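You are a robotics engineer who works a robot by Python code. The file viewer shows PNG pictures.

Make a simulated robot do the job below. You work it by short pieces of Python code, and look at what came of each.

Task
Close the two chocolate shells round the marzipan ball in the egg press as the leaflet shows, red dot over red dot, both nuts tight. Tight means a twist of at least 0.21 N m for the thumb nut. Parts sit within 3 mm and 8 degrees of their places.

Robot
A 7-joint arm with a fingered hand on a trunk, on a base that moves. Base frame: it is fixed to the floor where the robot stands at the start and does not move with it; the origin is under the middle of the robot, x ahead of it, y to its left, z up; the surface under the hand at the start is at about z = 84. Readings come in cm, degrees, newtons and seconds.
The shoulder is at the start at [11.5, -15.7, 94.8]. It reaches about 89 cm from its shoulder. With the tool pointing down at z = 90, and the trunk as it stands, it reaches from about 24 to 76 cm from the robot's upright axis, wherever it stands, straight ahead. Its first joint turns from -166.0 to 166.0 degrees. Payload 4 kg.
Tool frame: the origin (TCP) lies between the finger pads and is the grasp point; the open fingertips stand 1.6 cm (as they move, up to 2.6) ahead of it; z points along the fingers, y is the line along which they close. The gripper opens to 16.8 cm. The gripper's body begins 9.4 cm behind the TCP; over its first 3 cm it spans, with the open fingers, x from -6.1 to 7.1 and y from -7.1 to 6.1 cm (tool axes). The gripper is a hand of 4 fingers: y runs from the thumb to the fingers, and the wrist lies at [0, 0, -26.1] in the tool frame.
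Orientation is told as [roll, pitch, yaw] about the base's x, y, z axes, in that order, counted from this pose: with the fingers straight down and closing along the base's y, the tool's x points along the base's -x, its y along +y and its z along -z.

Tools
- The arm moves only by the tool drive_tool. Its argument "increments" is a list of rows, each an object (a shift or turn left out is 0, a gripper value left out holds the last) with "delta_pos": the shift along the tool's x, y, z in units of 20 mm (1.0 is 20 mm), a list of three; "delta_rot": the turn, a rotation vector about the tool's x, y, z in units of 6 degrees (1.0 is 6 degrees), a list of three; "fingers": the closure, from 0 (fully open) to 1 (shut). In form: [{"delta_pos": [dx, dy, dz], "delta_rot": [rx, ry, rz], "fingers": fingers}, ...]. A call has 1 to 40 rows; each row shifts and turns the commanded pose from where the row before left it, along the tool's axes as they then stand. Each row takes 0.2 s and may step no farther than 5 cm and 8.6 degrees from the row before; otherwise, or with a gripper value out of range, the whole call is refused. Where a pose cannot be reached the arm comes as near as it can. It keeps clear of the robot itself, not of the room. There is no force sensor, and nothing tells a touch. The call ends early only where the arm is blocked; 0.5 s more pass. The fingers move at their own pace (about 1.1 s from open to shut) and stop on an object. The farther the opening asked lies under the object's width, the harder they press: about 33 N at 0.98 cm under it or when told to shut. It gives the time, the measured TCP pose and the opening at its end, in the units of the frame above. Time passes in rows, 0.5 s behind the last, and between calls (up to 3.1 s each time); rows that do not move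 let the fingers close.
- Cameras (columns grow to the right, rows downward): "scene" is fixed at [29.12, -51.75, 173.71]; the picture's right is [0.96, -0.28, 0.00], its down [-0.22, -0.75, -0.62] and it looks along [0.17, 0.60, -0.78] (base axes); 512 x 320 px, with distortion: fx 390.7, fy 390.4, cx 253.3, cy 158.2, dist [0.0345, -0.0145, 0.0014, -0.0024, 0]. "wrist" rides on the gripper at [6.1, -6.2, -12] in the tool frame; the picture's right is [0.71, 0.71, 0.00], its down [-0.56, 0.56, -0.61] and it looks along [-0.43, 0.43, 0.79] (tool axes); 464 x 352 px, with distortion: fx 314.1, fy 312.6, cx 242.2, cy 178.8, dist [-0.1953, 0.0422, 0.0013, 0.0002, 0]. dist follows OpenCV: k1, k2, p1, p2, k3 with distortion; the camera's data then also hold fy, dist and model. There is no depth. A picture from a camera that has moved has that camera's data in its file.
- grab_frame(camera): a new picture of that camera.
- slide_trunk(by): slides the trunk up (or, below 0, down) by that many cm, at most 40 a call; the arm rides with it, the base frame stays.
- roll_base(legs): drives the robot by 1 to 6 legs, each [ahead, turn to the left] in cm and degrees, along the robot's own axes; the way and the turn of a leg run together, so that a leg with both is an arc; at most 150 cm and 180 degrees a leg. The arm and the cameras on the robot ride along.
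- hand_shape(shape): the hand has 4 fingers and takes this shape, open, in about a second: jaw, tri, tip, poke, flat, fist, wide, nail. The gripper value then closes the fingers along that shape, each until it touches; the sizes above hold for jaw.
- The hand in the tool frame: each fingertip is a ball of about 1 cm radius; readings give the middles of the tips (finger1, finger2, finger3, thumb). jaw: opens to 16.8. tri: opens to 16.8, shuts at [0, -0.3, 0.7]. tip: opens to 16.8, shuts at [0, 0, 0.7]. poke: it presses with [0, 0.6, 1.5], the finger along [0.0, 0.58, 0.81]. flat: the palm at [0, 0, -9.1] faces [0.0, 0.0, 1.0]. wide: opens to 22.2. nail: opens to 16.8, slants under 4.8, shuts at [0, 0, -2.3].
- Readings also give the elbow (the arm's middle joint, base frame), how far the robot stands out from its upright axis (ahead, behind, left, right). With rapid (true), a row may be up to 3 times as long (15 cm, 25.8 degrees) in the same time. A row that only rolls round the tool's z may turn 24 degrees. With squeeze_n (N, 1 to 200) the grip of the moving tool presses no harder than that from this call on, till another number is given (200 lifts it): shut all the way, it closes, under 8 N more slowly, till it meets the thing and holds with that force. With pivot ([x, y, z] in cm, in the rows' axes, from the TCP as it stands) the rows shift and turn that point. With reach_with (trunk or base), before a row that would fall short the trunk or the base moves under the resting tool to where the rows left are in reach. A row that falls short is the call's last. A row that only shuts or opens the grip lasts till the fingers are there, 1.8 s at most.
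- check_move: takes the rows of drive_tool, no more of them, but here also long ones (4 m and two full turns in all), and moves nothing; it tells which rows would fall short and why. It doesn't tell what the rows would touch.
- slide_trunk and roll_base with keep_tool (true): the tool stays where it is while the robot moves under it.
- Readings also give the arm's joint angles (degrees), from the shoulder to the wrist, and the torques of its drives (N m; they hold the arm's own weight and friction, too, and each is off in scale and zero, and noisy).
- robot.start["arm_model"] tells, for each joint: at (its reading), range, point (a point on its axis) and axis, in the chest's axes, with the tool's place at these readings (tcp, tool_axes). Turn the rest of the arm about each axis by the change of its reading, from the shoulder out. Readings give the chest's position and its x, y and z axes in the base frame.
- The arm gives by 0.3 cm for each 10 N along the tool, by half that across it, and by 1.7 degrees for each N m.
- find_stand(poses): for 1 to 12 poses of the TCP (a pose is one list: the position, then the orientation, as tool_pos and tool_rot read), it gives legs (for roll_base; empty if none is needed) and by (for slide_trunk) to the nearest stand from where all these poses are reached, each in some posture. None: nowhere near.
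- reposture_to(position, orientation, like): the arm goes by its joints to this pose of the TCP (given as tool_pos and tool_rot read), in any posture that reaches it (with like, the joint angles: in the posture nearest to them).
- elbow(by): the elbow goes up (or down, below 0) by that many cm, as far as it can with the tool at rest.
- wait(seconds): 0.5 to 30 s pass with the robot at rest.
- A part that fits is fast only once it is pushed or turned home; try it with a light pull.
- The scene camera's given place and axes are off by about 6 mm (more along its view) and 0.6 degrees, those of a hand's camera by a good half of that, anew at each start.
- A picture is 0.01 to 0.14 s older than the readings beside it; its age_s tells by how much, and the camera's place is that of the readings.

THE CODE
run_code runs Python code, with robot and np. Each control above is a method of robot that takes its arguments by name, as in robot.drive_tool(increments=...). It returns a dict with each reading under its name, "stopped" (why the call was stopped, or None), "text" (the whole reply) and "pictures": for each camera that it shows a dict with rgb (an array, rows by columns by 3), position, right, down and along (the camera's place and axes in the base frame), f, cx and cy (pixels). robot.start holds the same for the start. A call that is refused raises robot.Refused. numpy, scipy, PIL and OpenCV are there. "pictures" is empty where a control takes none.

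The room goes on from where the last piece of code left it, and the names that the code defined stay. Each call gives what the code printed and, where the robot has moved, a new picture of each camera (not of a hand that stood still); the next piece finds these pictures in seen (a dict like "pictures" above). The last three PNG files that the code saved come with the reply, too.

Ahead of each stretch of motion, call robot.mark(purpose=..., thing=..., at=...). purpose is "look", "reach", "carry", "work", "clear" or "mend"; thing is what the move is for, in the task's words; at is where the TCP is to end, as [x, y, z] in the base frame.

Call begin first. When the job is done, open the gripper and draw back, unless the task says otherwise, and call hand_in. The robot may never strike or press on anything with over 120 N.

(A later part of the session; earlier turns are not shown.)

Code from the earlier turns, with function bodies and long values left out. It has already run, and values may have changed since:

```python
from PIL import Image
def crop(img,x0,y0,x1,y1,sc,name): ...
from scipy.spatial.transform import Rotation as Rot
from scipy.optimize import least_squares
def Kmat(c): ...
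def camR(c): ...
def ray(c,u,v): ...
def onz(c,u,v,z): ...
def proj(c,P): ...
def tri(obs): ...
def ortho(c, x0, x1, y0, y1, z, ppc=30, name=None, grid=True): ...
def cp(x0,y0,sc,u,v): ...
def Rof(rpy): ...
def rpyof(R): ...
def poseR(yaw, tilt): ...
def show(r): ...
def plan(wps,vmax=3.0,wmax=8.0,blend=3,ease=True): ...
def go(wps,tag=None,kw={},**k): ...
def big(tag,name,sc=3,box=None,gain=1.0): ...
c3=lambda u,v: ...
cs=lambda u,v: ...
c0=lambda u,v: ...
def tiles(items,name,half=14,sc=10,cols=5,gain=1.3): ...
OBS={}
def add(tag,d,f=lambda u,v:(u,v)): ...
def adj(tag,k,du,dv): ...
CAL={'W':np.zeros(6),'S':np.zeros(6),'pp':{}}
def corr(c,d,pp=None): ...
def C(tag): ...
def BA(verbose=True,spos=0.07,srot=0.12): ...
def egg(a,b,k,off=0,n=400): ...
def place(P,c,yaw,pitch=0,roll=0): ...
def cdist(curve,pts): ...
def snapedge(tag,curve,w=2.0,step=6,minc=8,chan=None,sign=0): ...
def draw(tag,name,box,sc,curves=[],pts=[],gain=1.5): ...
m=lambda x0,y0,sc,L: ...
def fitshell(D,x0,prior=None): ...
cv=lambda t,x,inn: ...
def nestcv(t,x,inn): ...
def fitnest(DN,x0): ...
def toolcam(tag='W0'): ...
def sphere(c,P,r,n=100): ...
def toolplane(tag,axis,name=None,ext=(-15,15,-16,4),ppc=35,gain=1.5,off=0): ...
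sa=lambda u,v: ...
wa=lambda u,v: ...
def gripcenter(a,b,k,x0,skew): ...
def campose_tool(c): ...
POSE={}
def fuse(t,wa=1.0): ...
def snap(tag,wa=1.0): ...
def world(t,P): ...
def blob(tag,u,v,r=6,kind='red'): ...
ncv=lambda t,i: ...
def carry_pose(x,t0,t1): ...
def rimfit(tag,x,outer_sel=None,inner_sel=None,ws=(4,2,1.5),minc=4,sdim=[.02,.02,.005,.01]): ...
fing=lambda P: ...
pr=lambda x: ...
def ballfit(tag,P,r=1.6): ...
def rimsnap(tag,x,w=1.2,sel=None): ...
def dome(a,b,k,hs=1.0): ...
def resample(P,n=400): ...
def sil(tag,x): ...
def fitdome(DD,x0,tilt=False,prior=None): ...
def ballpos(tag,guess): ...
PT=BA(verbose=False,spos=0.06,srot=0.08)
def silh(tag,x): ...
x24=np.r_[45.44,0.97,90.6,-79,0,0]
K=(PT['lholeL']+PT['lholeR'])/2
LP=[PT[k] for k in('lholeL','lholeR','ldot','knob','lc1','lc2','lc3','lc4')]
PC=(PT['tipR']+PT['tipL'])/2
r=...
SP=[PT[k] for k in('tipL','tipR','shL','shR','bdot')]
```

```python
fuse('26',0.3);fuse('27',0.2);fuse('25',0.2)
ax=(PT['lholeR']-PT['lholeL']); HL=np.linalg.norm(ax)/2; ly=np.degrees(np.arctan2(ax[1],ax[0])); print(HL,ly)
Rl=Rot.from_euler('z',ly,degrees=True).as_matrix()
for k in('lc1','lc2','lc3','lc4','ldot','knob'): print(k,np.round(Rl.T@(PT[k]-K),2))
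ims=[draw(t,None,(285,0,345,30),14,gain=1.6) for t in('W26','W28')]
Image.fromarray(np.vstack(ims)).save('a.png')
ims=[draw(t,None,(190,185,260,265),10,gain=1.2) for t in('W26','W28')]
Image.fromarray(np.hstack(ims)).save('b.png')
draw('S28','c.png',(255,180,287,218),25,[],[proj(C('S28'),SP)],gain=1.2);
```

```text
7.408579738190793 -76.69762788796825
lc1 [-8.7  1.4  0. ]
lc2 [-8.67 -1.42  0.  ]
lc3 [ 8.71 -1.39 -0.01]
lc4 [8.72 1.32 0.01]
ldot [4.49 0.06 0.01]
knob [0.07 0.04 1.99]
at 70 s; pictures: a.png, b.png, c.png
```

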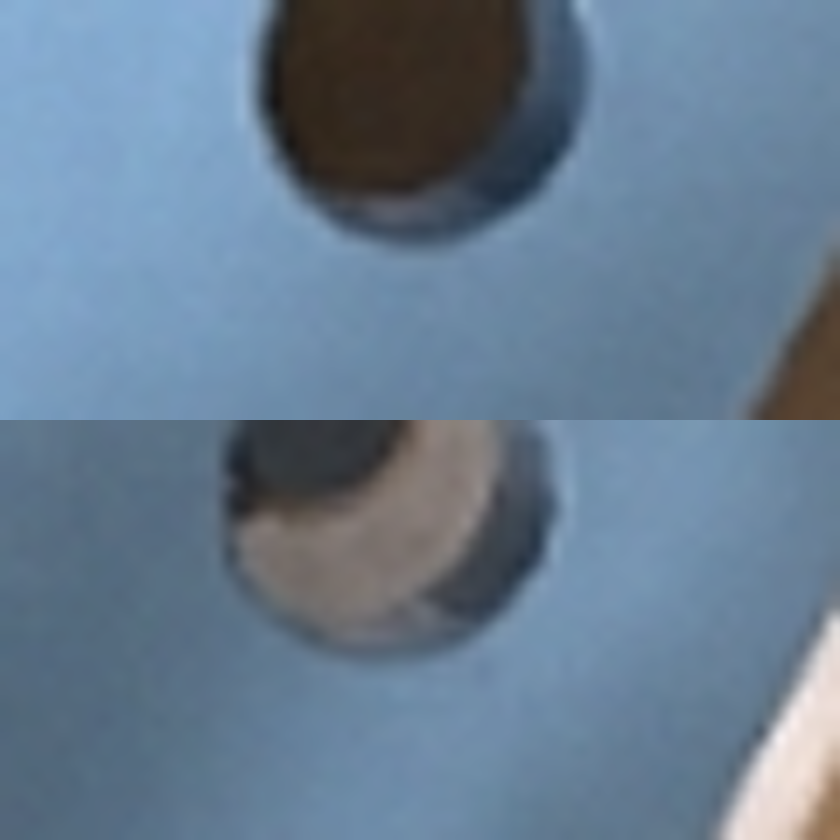

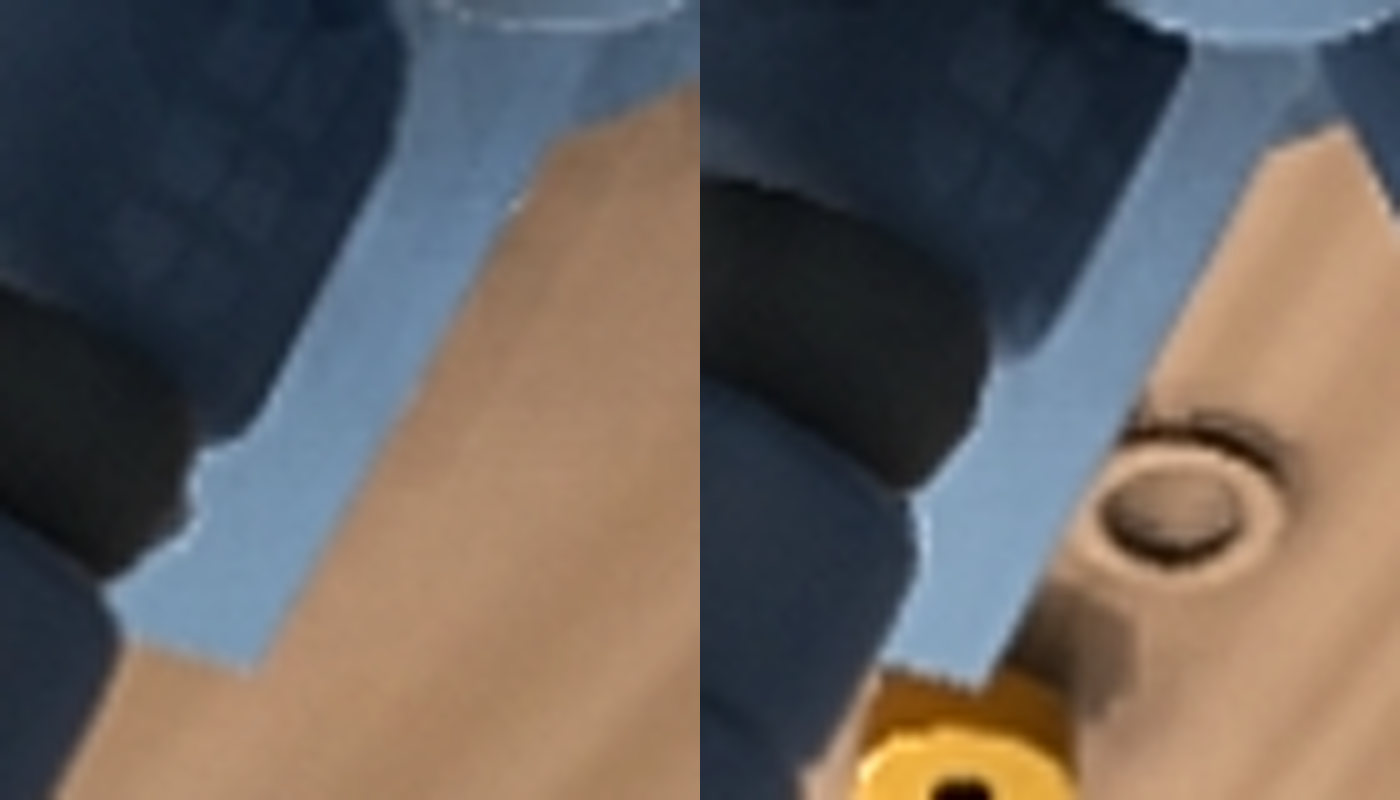

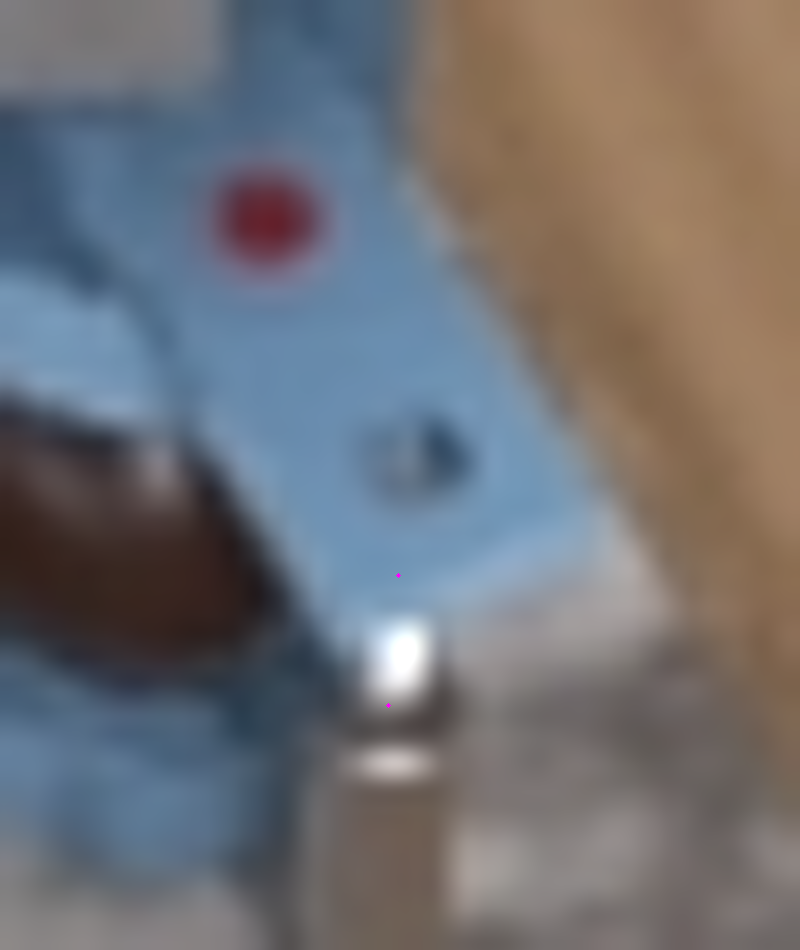

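```python
h26=cp(285,0,14,422,77);c26=cp(190,185,10,258,672);h28=cp(285,0,14,387,78);c28=cp(190,185,10,285,688)
OBS[('W26','lholeL')]=h26;OBS[('W26','lc4')]=c26;OBS[('W26','nutA')]=blob('W26',5,252,7,'dark');OBS[('W26','leafc')]=c3(1334,411)
OBS[('W28','nutA')]=blob('W28',*c3(648,794),5,'dark');OBS[('W28','nutB')]=blob('W28',*c3(835,852),5,'dark')
OBS[('W25','ldot')]=blob('W25',*c3(660,513),11);OBS[('W25','lc4')]=c3(654,652)
OBS[('W24','bdot')]=blob('W24',196,143,9);OBS[('W24','nutA')]=blob('W24',280,271,5,'dark');OBS[('W24','tipR')]=(239.6,235.3);fuse('24',.3)
OBS.pop(('W26','nutA'))
PT=BA(verbose=False,spos=0.06,srot=0.08); print({k:np.round(PT[k],2) for k in('tipR','tipL','shL','lholeL','lholeR','lc4','nutA','nutB')},np.round(CAL['pp']['W28'],2))
zb=PT['lholeL'][2]-C('W26')['position'][2]+C('W28')['position'][2]+0.03; print('bar top',zb)
def rig2(A,Bq):
    a=A[1]-A[0];b=Bq[1]-Bq[0]; th=np.arctan2(b[1],b[0])-np.arctan2(a[1],a[0]); Q=np.array([[np.cos(th),-np.sin(th)],[np.sin(th),np.cos(th)]])
    return Q,Bq.mean(0)-Q@A.mean(0),np.degrees(th),np.linalg.norm(b)-np.linalg.norm(a)
A=np.array([onz(C('W26'),*p,PT['lholeL'][2])[:2] for p in(h26,c26)]);Bq=np.array([onz(C('W28'),*p,zb)[:2] for p in(h28,c28)])
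Q,t_,th,dl=rig2(A,Bq); print(th,dl)
hL=Q@PT['lholeL'][:2]+t_;hR=Q@PT['lholeR'][:2]+t_;print('holes',hL,hR,'err',hL-PT['tipL'][:2],hR-PT['tipR'][:2])
print('scene: hole',onz(C('S28'),*cp(255,180,25,418,458),zb),'dot',onz(C('S28'),*cp(255,180,25,266,219),zb),'pred dot',Q@PT['ldot'][:2]+t_)
def circ(P,r,n=100): t=np.linspace(0,2*np.pi,n,endpoint=False); return np.array(P)+r*np.c_[np.cos(t),np.sin(t),0*t]
draw('W28','a.png',(285,0,345,30),16,[proj(C('W28'),circ(np.r_[hL,zb],.45)),proj(C('W28'),circ(np.r_[hL,zb-.8],.45)),proj(C('W28'),circ(PT['tipL'],.4)),proj(C('W28'),circ(PT['shL'],.7))],gain=1.8);
```

```text
cost 45.5392758312897 n 161
W [-0.15  0.15  0.18 -0.39 -0.19 -0.17] sd [0.03 0.16 0.21 0.08 0.07 0.09]
S [ 0.18  0.09 -1.3  -0.04 -0.05  0.03] sd [0.34 0.35 0.29 0.19 0.19 0.14]
big {('S2', 'bc3'): [0.6, 0.7], ('S2', 'bc4'): [0.1, 0.8], ('S8', 'brd'): [0.1, -0.9], ('W0', 'lc4'): [-0.6, 0.8], ('W1', 'bc3'): [-0.3, 0.8], ('W12', 'shL'): [-0.4, 0.9], ('W8', 'bc3'): [0.5, 1.1]}
{'tipR': array([46.69, -6.41, 96.25]), 'tipL': array([44.17,  8.19, 96.25]), 'shL': array([44.17,  8.19, 93.89]), 'lholeL': array([64.32,  6.08, 88.02]), 'lholeR': array([67.74, -8.33, 88.02]), 'lc4': array([69.38, -9.26, 88.01]), 'nutA': array([ 55.51, -22.65,  86.71]), 'nutB': array([ 65.21, -22.07,  86.73])} [-0.    0.03 -0.03  0.03  0.02  0.02]
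bar top 98.38572772831067
-3.1210664924996694 -0.05545257346986432
holes [44.12891073  8.09712045] [46.75594891 -6.48188596] err [-0.04307566 -0.09097247] [ 0.0704482  -0.07351444]
scene: hole [46.76432885 -6.52540935 98.38572773] dot [46.201546   -3.5909805  98.38572773] pred dot [46.27951791 -3.61123341]
at 70 s; pictures: a.png
```

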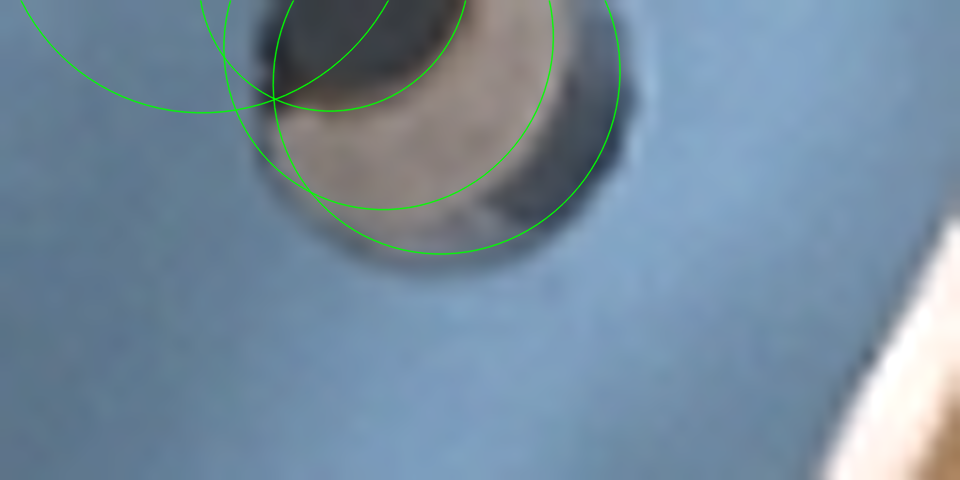

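```python
r=go([dict(p=[45.39,0.86,99.15],yaw=-103.85,v=0.4)],blend=2,tag='29'); fuse('29',0.2)
def lidcheck(t):
    p1,R1=POSE[t];p0,R0_=POSE['28']; p0=p0+CAL['pp']['W28'][:3]
    f=lambda h:p1+R1@R0_.T@(np.r_[h,zb]-p0)
    a,b=f(hL),f(hR); print('hole err L',np.round(a-PT['tipL'],2),'R',np.round(b-PT['tipR'],2))
    draw('W'+t,'a.png',(285,0,345,30),16,[proj(C('W'+t),circ(a,.49)),proj(C('W'+t),circ(a-[0,0,.8],.49)),proj(C('W'+t),circ(PT['tipL'],.33))],gain=1.8)
    draw('S'+t,'b.png',(255,183,287,221),22,[],[proj(C('S'+t),[b,PT['tipR'],PT['shR']])],gain=1.2)
lidcheck('29')
```

```text
rows 4 aim [  45.39    0.86   99.15 -103.85    0.      0.      1.  ]
stopped: None | t 71.5 pos [45.45, 0.74, 99.1] rot [0.2, -0.2, -104.0] gap 1.94
 tips [[1.92, -0.01, 0.58], [0.01, 1.82, 0.63], [-1.69, 0.03, 0.62], [0.01, -1.77, 0.59]]
 q [64.2, -90.7, 7.7, 96.0, 1.2, 76.3, 39.3] 
 tq [0.14, 0.44, -9.93, -6.55, -0.09, -0.04, 0.0] elbow [19.65, -11.75, 128.64] trunk [-51.2, 7.8]
 campose [45.44  0.82 99.07] [   0.2    -0.22 -103.94]
hole err L [ 0.06 -0.04  0.98] R [ 0.06 -0.04  1.05]
at 72 s; pictures: scene, wrist, a.png, b.png
```

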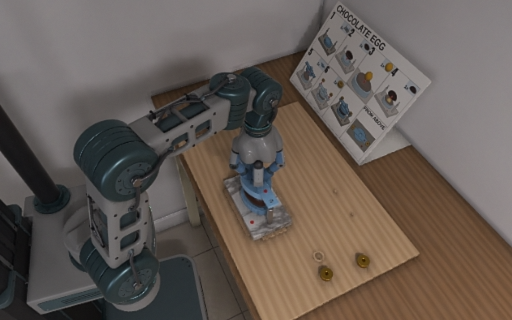

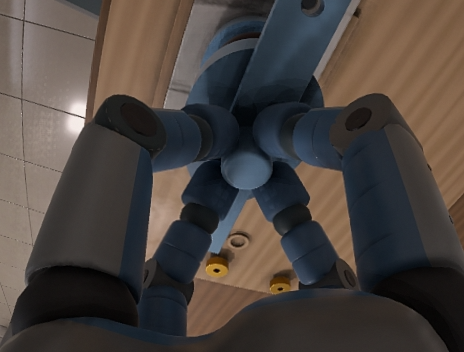

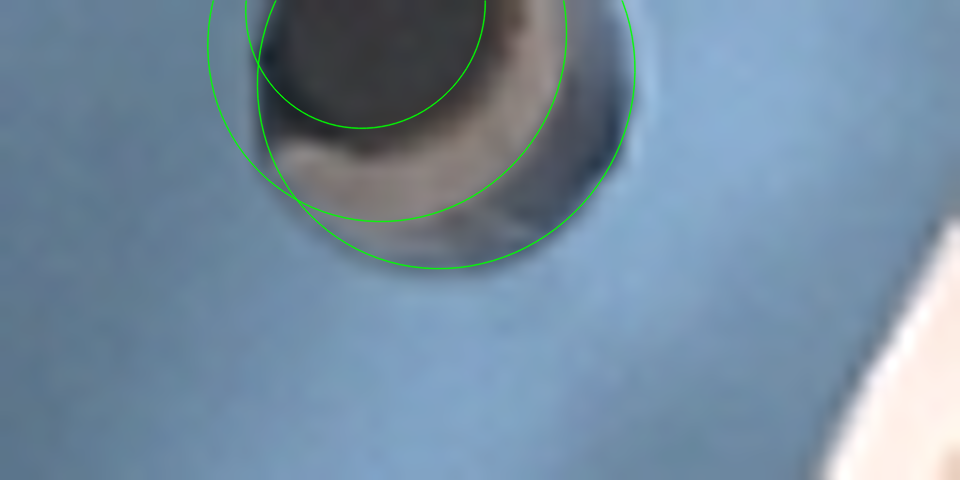

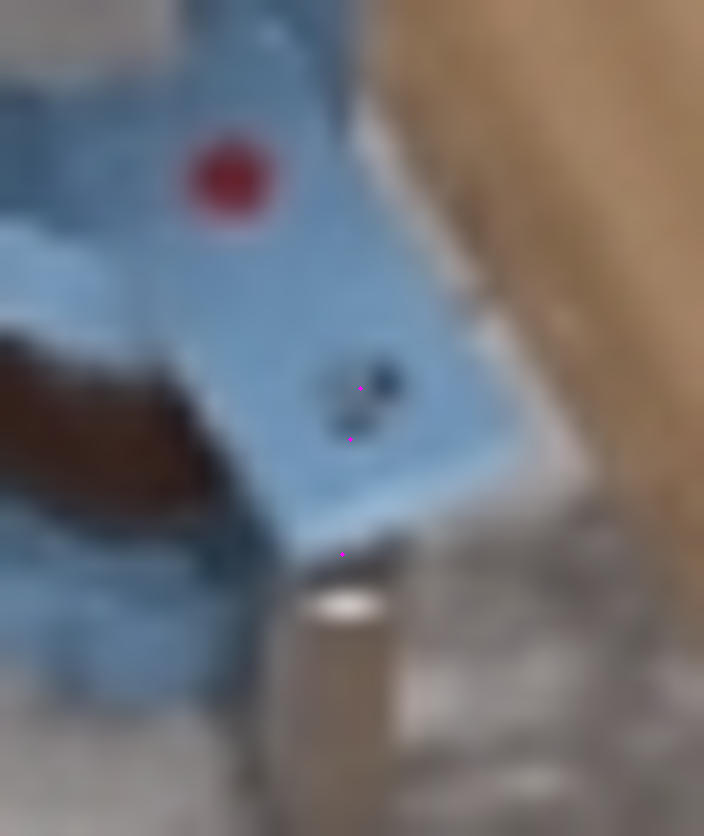

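```python
r=go([dict(p=[45.36,0.87,98.1],v=0.25)],blend=2,tag='30'); fuse('30',0.2)
lidcheck('30')
```

```text
rows 6 aim [  45.36    0.87   98.1  -103.85    0.      0.      1.  ]
stopped: None | t 73.1 pos [45.54, 0.88, 97.93] rot [0.2, -0.2, -104.0] gap 1.94
 tips [[1.92, -0.01, 0.58], [0.01, 1.82, 0.63], [-1.69, 0.03, 0.62], [0.01, -1.77, 0.59]]
 q [64.4, -91.0, 8.4, 97.3, 1.0, 74.3, 39.6] 
 tq [-0.28, 0.33, -10.08, -6.51, 0.02, -0.03, 0.0] elbow [19.77, -12.13, 128.43] trunk [-51.2, 7.8]
 campose [45.6   0.89 98.04] [   0.19   -0.19 -103.93]
hole err L [ 0.17  0.05 -0.11] R [ 0.17  0.05 -0.05]
at 73 s; pictures: scene, wrist, a.png, b.png
```

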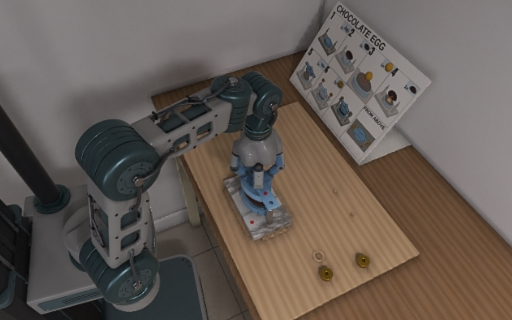

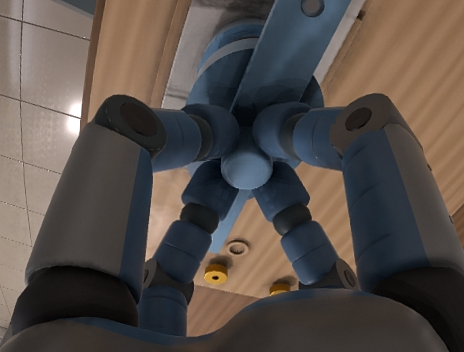

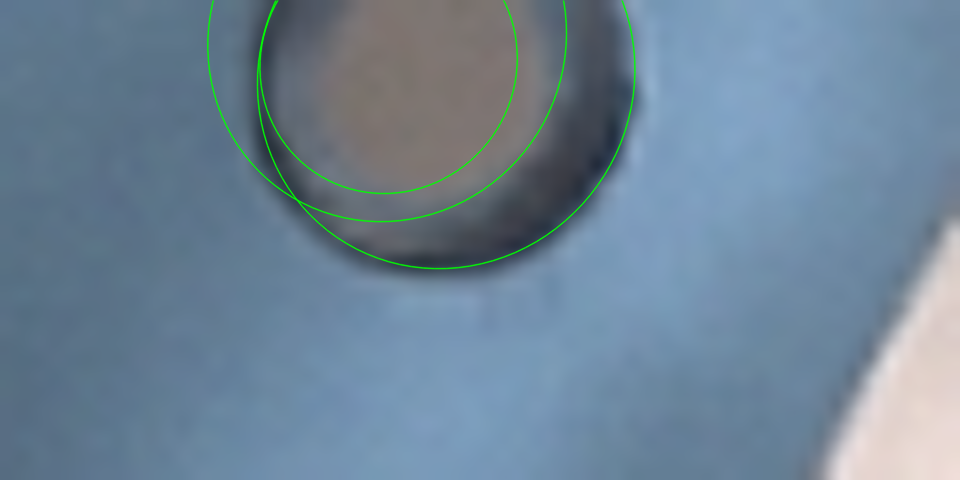

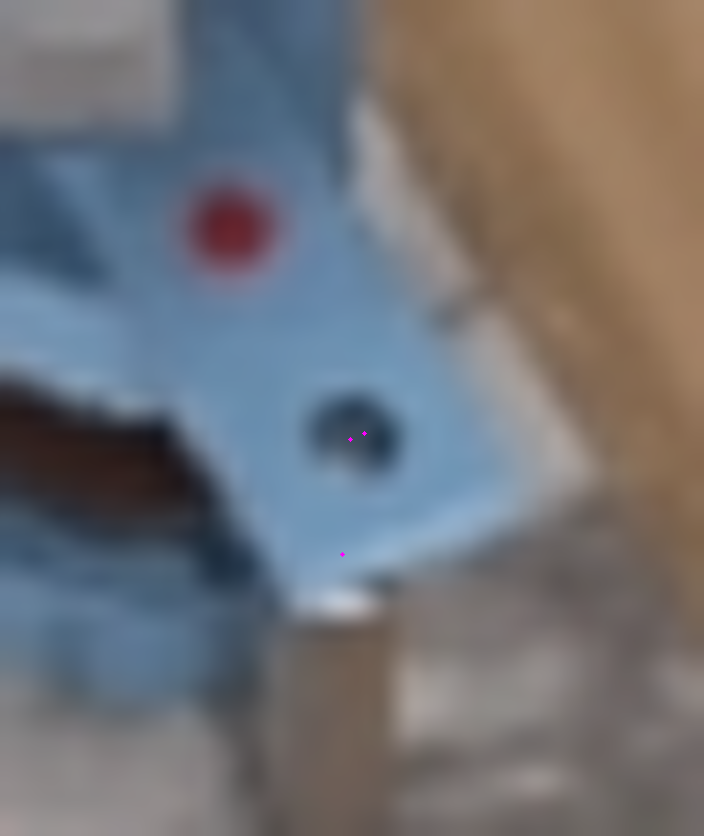

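```python
r=go([dict(p=[45.34,0.86,97.0],v=0.4),dict(p=[45.34,0.86,96.48],v=0.2)],blend=2,tag='31'); fuse('31',0.1)
lidcheck('31')
```

```text
rows 7 aim [  45.34    0.86   96.48 -103.85    0.      0.      1.  ]
stopped: None | t 74.6 pos [45.47, 0.92, 96.54] rot [0.2, -0.1, -104.0] gap 1.9
 tips [[1.92, -0.01, 0.58], [0.01, 1.82, 0.63], [-1.69, 0.03, 0.62], [0.01, -1.77, 0.59]]
 q [65.0, -91.4, 9.1, 99.5, 0.8, 71.4, 39.7] 
 tq [-0.75, 0.42, -9.04, -6.19, -0.22, -0.2, -0.01] elbow [19.97, -11.74, 128.26] trunk [-51.2, 7.8]
 campose [45.4   0.8  96.51] [   0.27   -0.17 -103.97]
hole err L [ 0.06  0.03 -1.58] R [ 0.05  0.03 -1.53]
at 75 s; pictures: scene, wrist, a.png, b.png
```

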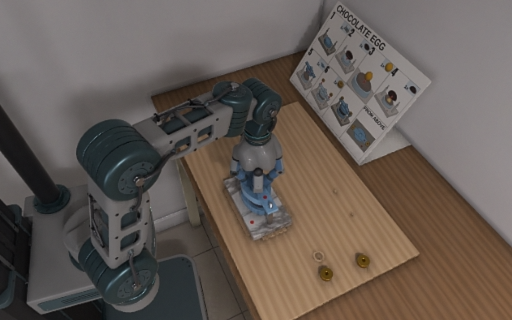

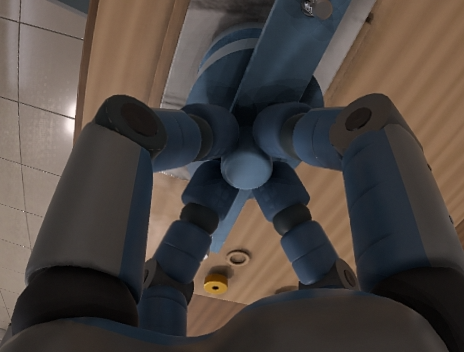

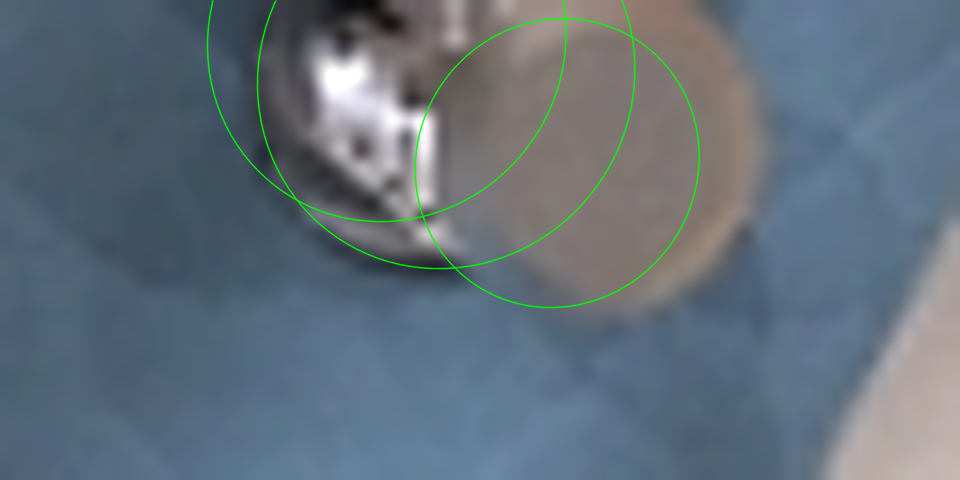

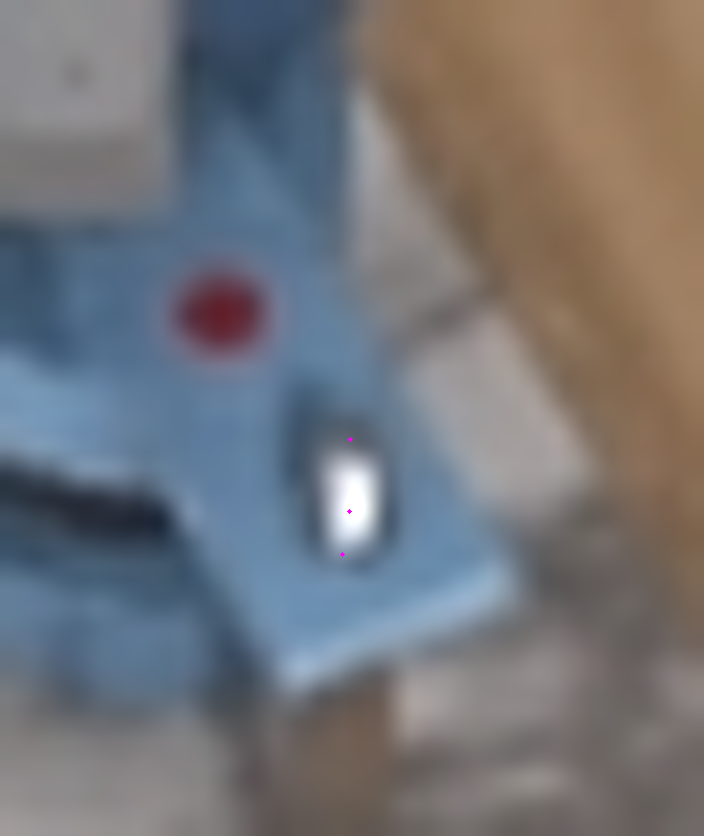

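```python
robot.mark(purpose='clear',thing='press lid',at=[45.34,0.86,100.3])
r=go([dict(f=0.78,n=2),dict(p=[45.34,0.86,97.6],v=0.9),dict(p=[45.34,0.86,100.3],f=0.72,v=2)],blend=2,tag='32'); fuse('32',.3)
draw('W32','a.png',(0,0,464,352),3,[],[proj(C('W32'),SP)]);
fuse('9',0.5)
V=np.array([onz(C('W9'),*cp(250,15,9,*p),PT['nutA'][2]) for p in [(490,190),(650,215),(765,325),(808,475),(765,625),(650,735),(500,785),(183,520),(213,372),(330,245)]])
cen=least_squares(lambda c:np.linalg.norm(V[:,:2]-c[:2],axis=1)-c[2],[55.5,-22.6,1.5]).x; print(cen)
an=np.degrees(np.arctan2(V[:,1]-cen[1],V[:,0]-cen[0])); print(np.round(an,1),np.round(an%30,1))
top=onz(C('W9'),*cp(0,140,10,120,610),88.02); print('bar thickness',least_squares(lambda h:proj(C('W9'),top-[0,0,h[0]])[0]-cp(0,140,10,178,533),[.7]).x)
print('nut height',least_squares(lambda h:proj(C('W9'),V[0]-[0,0,h[0]])[0]-cp(250,15,9,457,143),[1.2]).x)
```

```text
rows 6 aim [  45.34    0.86  100.3  -103.85    0.      0.      0.72]
stopped: None | t 76.7 pos [45.22, 0.76, 100.16] rot [0.2, -0.1, -103.9] gap 4.73
 tips [[3.34, 0.03, 0.55], [0.0, 3.34, 0.68], [-3.29, -0.03, 0.62], [0.09, -3.31, 0.67]]
 q [62.9, -89.5, 6.3, 95.6, 1.3, 78.0, 39.3] 
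 tq [-0.38, 0.91, -9.23, -6.64, 0.07, 0.09, -0.06] elbow [19.21, -11.9, 128.49] trunk [-51.2, 7.8]
 campose [ 45.18   0.76 100.25] [   0.25   -0.18 -103.9 ]
[ 55.50071551 -22.59625909   1.4992625 ]
[ -56.4  -85.6 -115.8 -146.2 -176.   153.8  123.1   31.6    3.7  -26.8] [3.6 4.4 4.2 3.8 4.  3.8 3.1 1.6 3.7 3.2]
bar thickness [0.67605756]
nut height [0.99854747]
at 77 s; pictures: scene, wrist, a.png
```

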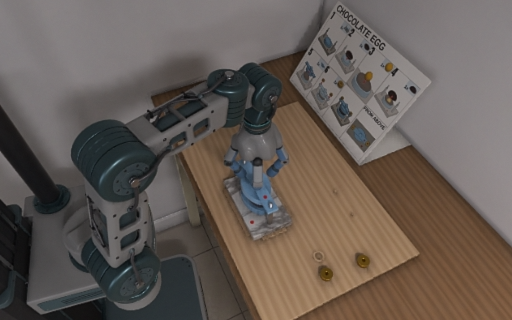

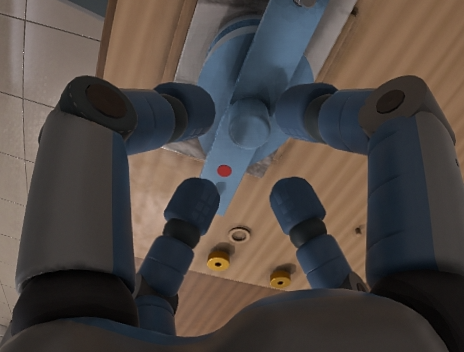

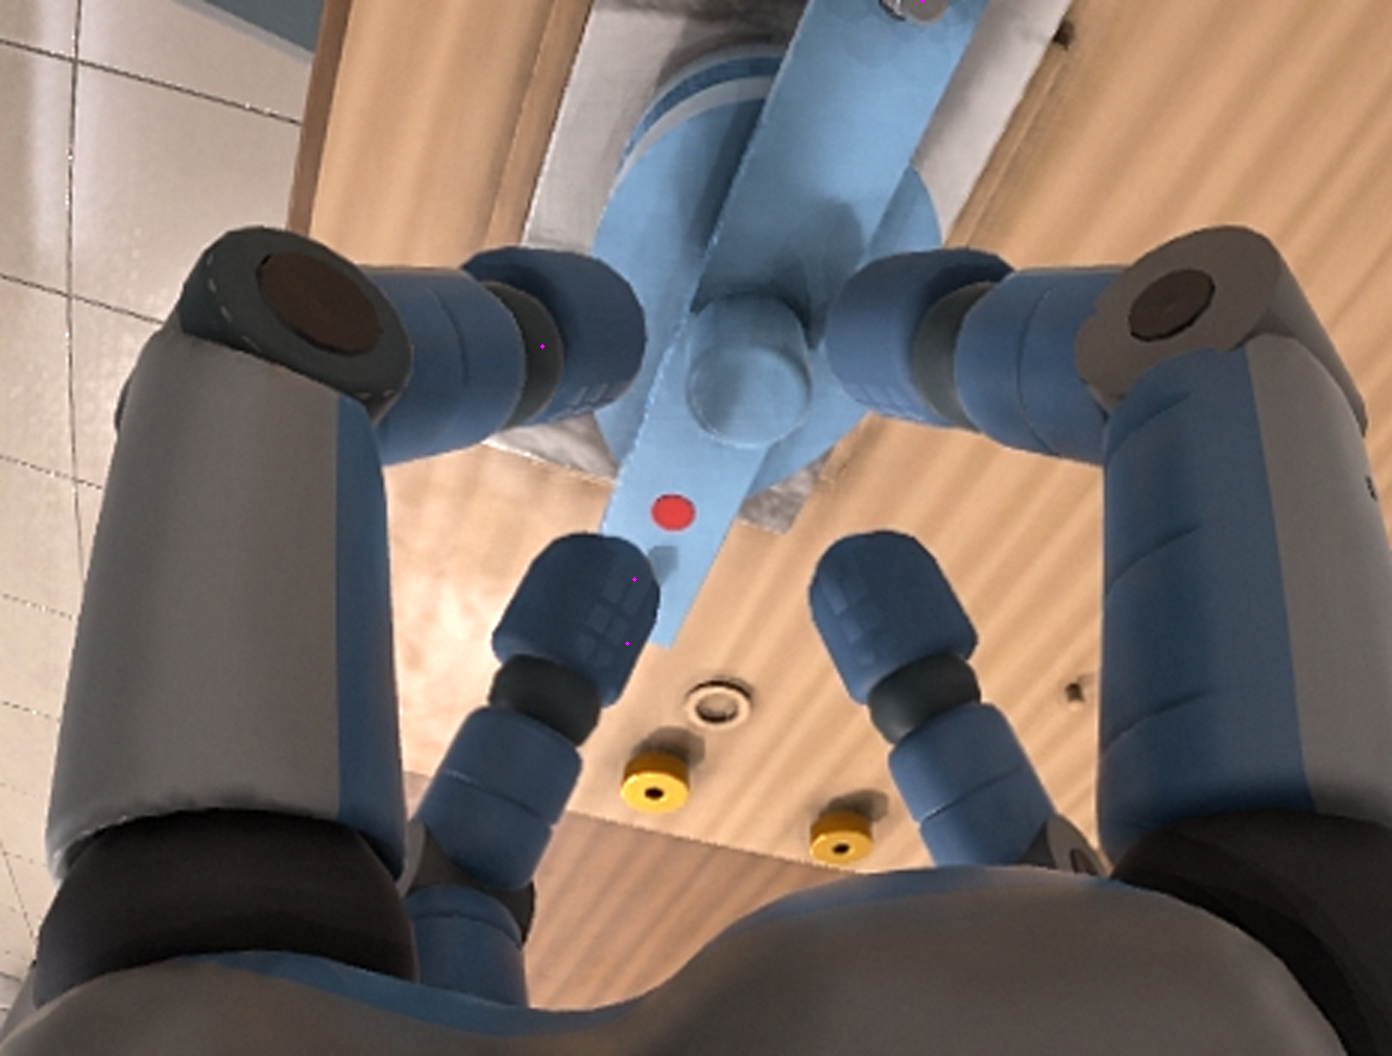

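```python
NA=np.array([55.50,-22.62])
robot.mark(purpose='reach',thing='first thumb nut',at=[NA[0],NA[1],87.05])
r=go([dict(p=[51.5,-13.5,99.8],yaw=-62),dict(p=[NA[0],NA[1],94],yaw=-41.3),dict(p=[NA[0],NA[1],90.3],v=1.4)],tag='33'); fuse('33',.3)
def ngon(P,r,a0,n=12): t=np.radians(a0+np.arange(n)*360/n); return np.array(P)+r*np.c_[np.cos(t),np.sin(t),0*t]
draw('W33','a.png',(150,50,350,250),5,[proj(C('W33'),ngon(PT['nutA'],1.5,3.7)),proj(C('W33'),ngon(PT['nutA']-[0,0,1.2],1.5,3.7))]);
draw('W21','b.png',(260,255,300,295),20,[proj(C('W21'),ngon(PT['nutA'],1.5,3.7)),proj(C('W21'),ngon(PT['nutA']-[0,0,1.2],1.5,3.7))],gain=1.0);
draw('S33','c.png',(225,160,295,225),14,[],[proj(C('S33'),SP)]);
```

```text
rows 14 aim [ 55.5  -22.62  90.3  -41.3    0.     0.     0.72]
stopped: None | t 79.8 pos [55.54, -22.75, 90.34] rot [0.0, 0.0, -41.6] gap 4.76
 tips [[3.34, 0.03, 0.55], [0.0, 3.34, 0.68], [-3.29, -0.03, 0.62], [0.09, -3.31, 0.67]]
 q [74.3, -65.8, 33.5, 76.8, 0.0, 69.8, -57.0] 
 tq [-0.26, -0.06, -14.05, -6.04, -0.06, -0.1, 0.04] elbow [27.86, -18.73, 122.89] trunk [-51.2, 7.8]
 campose [ 55.56 -22.75  90.29] [-2.000e-02  1.300e-01 -4.148e+01]
at 80 s; pictures: scene, wrist, a.png, b.png, c.png
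```

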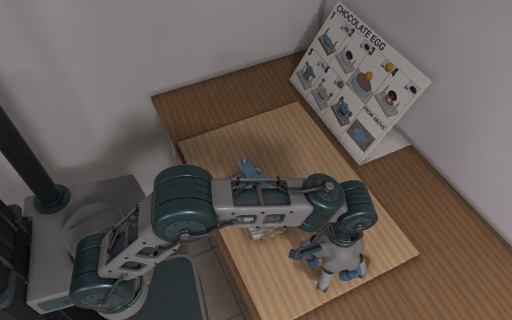

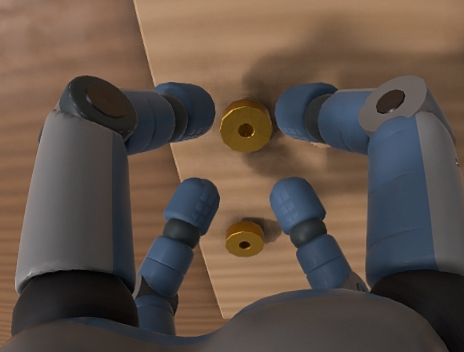

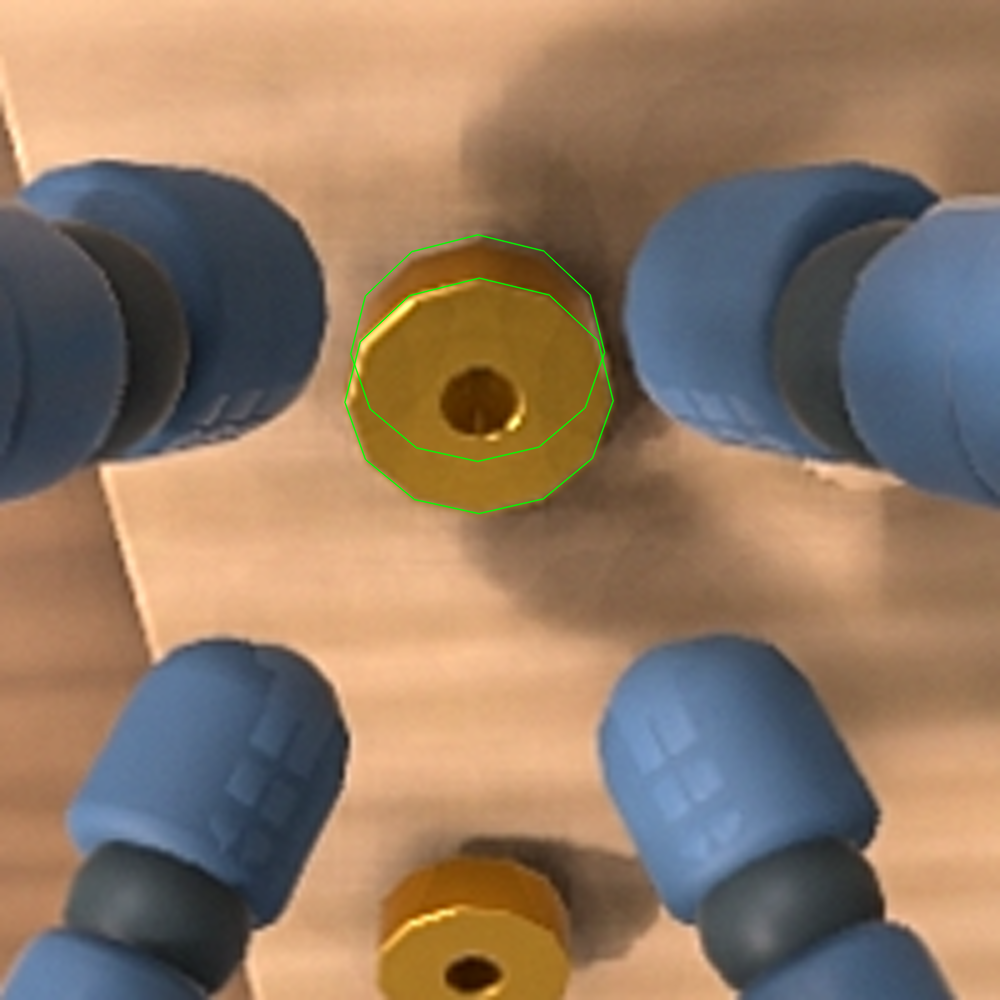

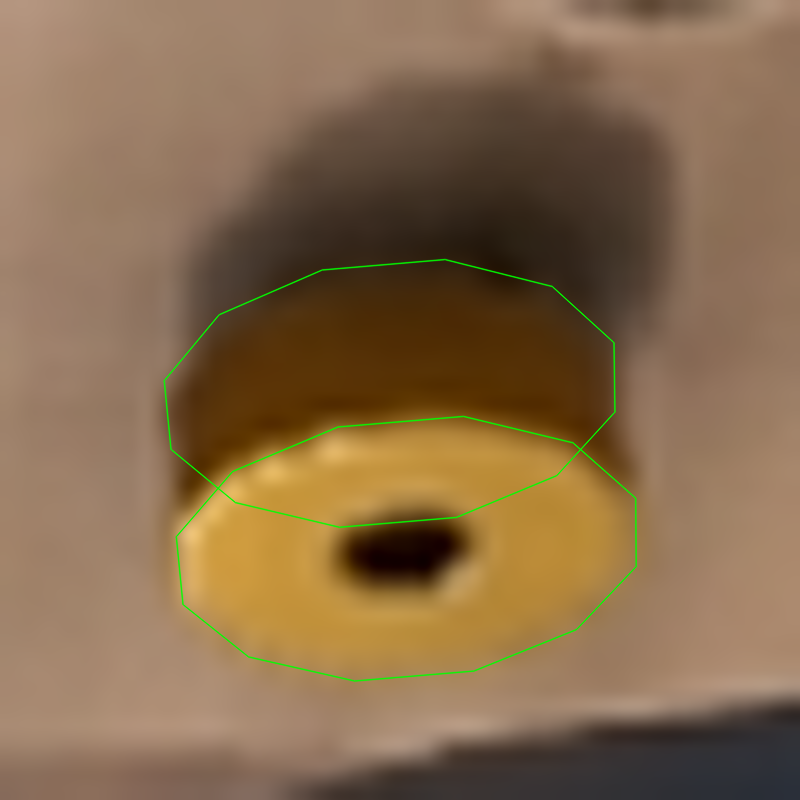

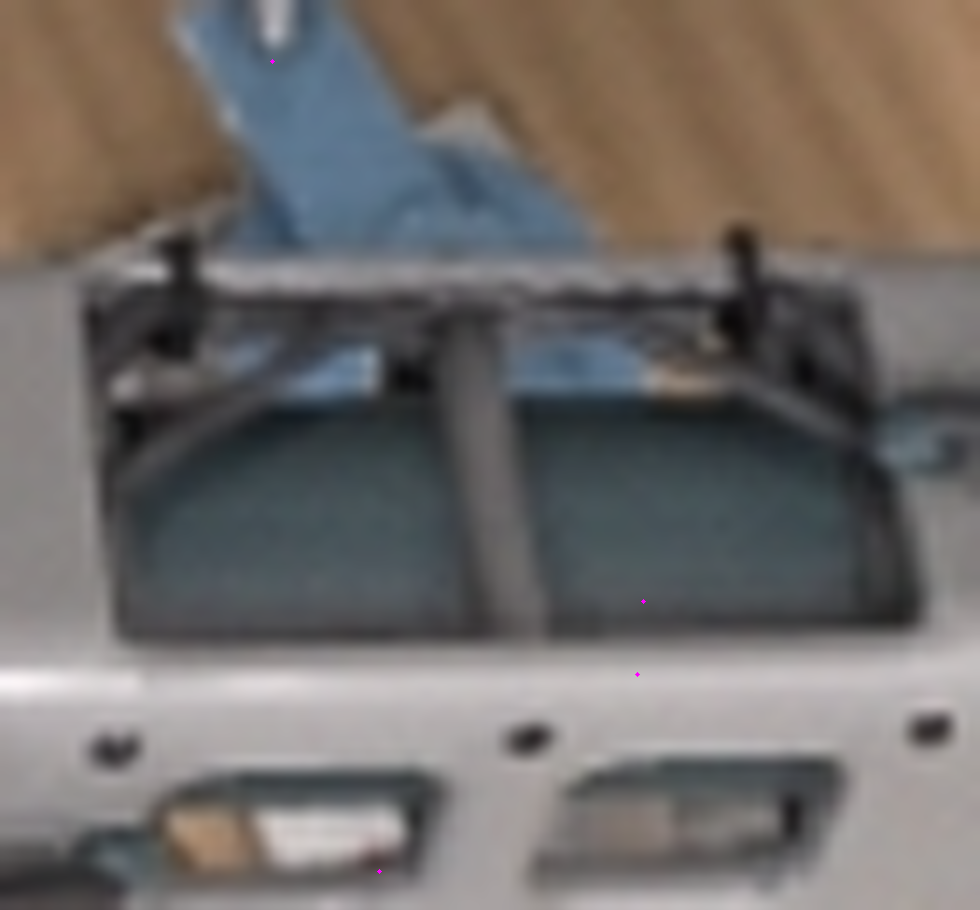

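```python
r=go([dict(p=[NA[0]-.02,NA[1]+.04,87.9],f=0.74,v=1.2),dict(p=[NA[0]-.02,NA[1]+.04,87.02],f=0.75,v=0.45)],blend=2)
r=go([dict(f=1.0),dict(n=1)],blend=1,kw=dict(squeeze_n=12),tag='34'); fuse('34',.1)
draw('W34','a.png',(150,70,350,250),5,[proj(C('W34'),ngon(PT['nutA'],1.5,3.7))]+[sphere(toolcam(),p,.85) for p in r['fingertips']],gain=1.8);
```

```text
rows 5 aim [ 55.48 -22.58  87.02 -41.3    0.     0.     0.75]
stopped: None | t 81.2 pos [55.42, -22.62, 86.99] rot [0.0, 0.0, -41.6] gap 4.26
 tips [[2.98, 0.01, 0.64], [0.07, 3.1, 0.79], [-3.07, 0.01, 0.6], [0.0, -3.05, 0.68]]
 q [75.1, -66.8, 35.8, 79.7, 0.0, 64.5, -56.8] 
 tq [0.09, 0.29, -14.17, -5.99, 0.02, -0.06, 0.0] elbow [28.37, -18.97, 122.02] trunk [-51.2, 7.8]
rows 2 aim [ 55.48 -22.58  87.02 -41.3    0.     0.     1.  ]
stopped: None | t 82.6 pos [55.42, -22.61, 87.0] rot [0.0, 0.0, -41.6] gap 2.35
 tips [[2.04, -0.02, 0.56], [-0.01, 2.25, 0.63], [-2.17, 0.02, 0.73], [0.04, -2.03, 0.67]]
 q [75.1, -66.7, 35.8, 79.7, 0.0, 64.5, -56.8] 
 tq [0.03, 0.38, -14.09, -6.02, -0.05, 0.0, -0.04] elbow [28.37, -18.97, 122.02] trunk [-51.2, 7.8]
 campose [ 55.45 -22.54  87.1 ] [ -0.     0.06 -41.59]
at 83 s; pictures: scene, wrist, a.png
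```

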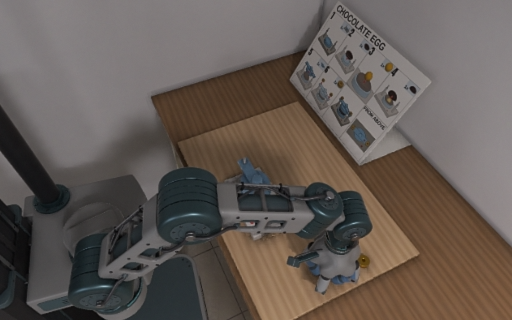

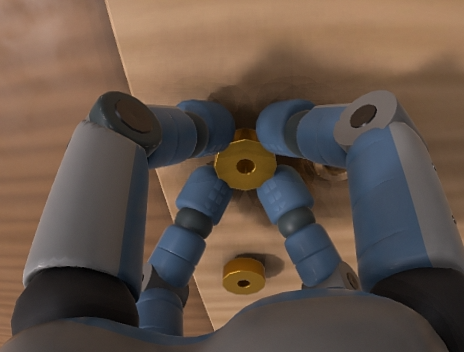

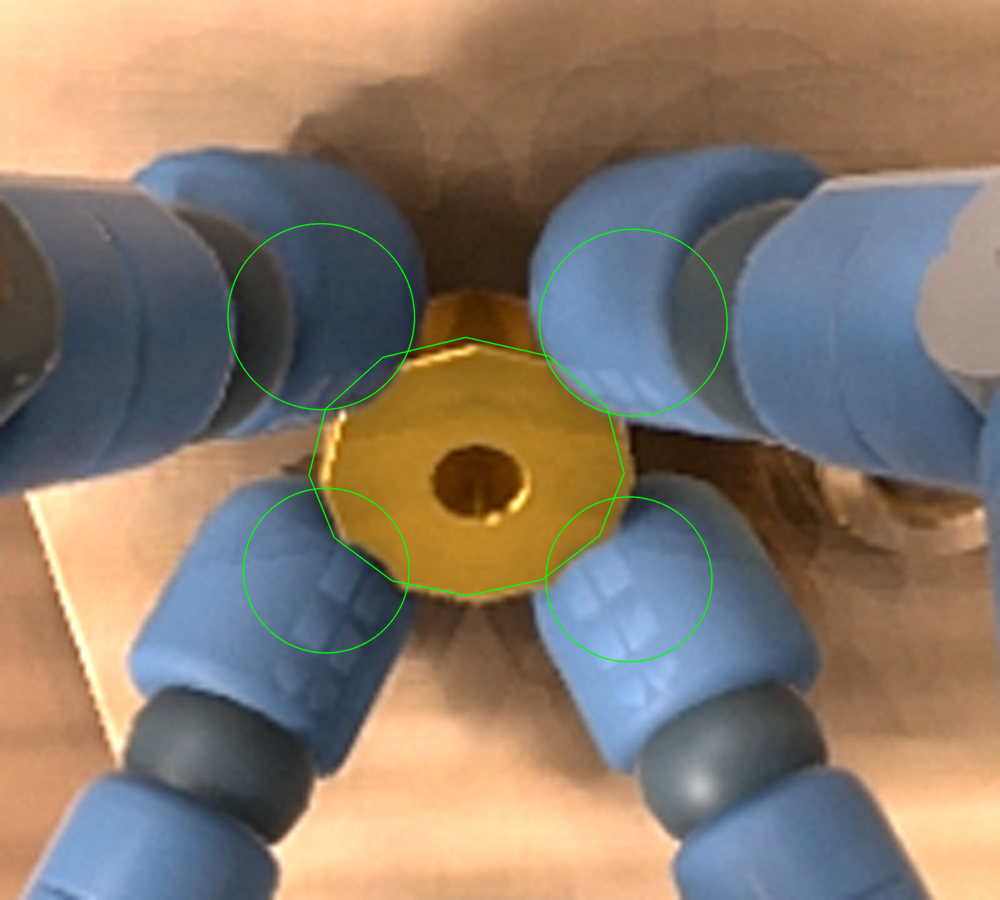

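```python
SL=PT['tipL'].copy();SR=PT['tipR'].copy()
robot.mark(purpose='carry',thing='first thumb nut',at=[SL[0],SL[1],97.9])
r=go([dict(p=[NA[0],NA[1],88.5],v=0.9),dict(p=[NA[0]-.3,NA[1]+1,93],yaw=-30,v=2.5),dict(p=[52.5,-13.5,100.8],yaw=5),dict(p=[44.6,7.2,100.8],yaw=85),dict(p=[SL[0],SL[1],100.4],yaw=90,v=0.6)],wmax=8.3,tag='35'); fuse('35',.2)
print(r['text'])
draw('W35','a.png',(190,80,300,210),8,[proj(C('W35'),circ(SL,.33)),proj(C('W35'),circ(np.r_[SL[:2],94.7],.49))],gain=1.8);
big('W35','b.png',3,gain=1.4)
```

```text
rows 22 aim [ 44.17   8.19 100.4   90.     0.     0.     1.  ]
stopped: None | t 87.5 pos [44.27, 8.23, 100.27] rot [-0.2, -0.1, 89.7] gap 2.29
 tips [[1.98, 0.01, 0.57], [-0.01, 2.25, 0.63], [-2.17, 0.02, 0.73], [0.04, -2.03, 0.67]]
 q [58.7, -96.0, 10.2, 90.1, 0.5, 79.7, -142.8] 
 tq [0.38, 0.9, -10.54, -6.76, -0.1, -0.09, 0.02] elbow [21.22, -8.91, 127.96] trunk [-51.2, 7.8]
 campose [ 44.18   8.22 100.35] [-7.00e-02  6.00e-02  8.96e+01]
time: 87.5
tool_pos: [44.27, 8.23, 100.27]
tool_rot: [-0.2, -0.1, 89.7]
finger_gap: 2.29
shape: jaw
fingertips: [[1.98, 0.01, 0.57], [-0.01, 2.25, 0.63], [-2.17, 0.02, 0.73], [0.04, -2.03, 0.67]]
joint angles: [58.7, -96.0, 10.2, 90.1, 0.5, 79.7, -142.8]
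joint torques: [0.38, 0.9, -10.54, -6.76, -0.1, -0.09, 0.02]
elbow: [21.22, -8.91, 127.96]
joints allow a turn about the tool's z of: [360.0, -30.0]
trunk travel left (down, up): [-51.2, 7.8]
robot x, y, heading: [-0.13, 0.09, 0.0]
stands out: [52.5, 25.5, 26.7, 26.7]
chest position: [-0.12, 0.02, 102.78]
chest axes: [[1.0, 0.0, 0.0], [0.0, 1.0, 0.0], [0.0, 0.0, 1.0]]
at 88 s; pictures: scene, wrist, a.png, b.png
```

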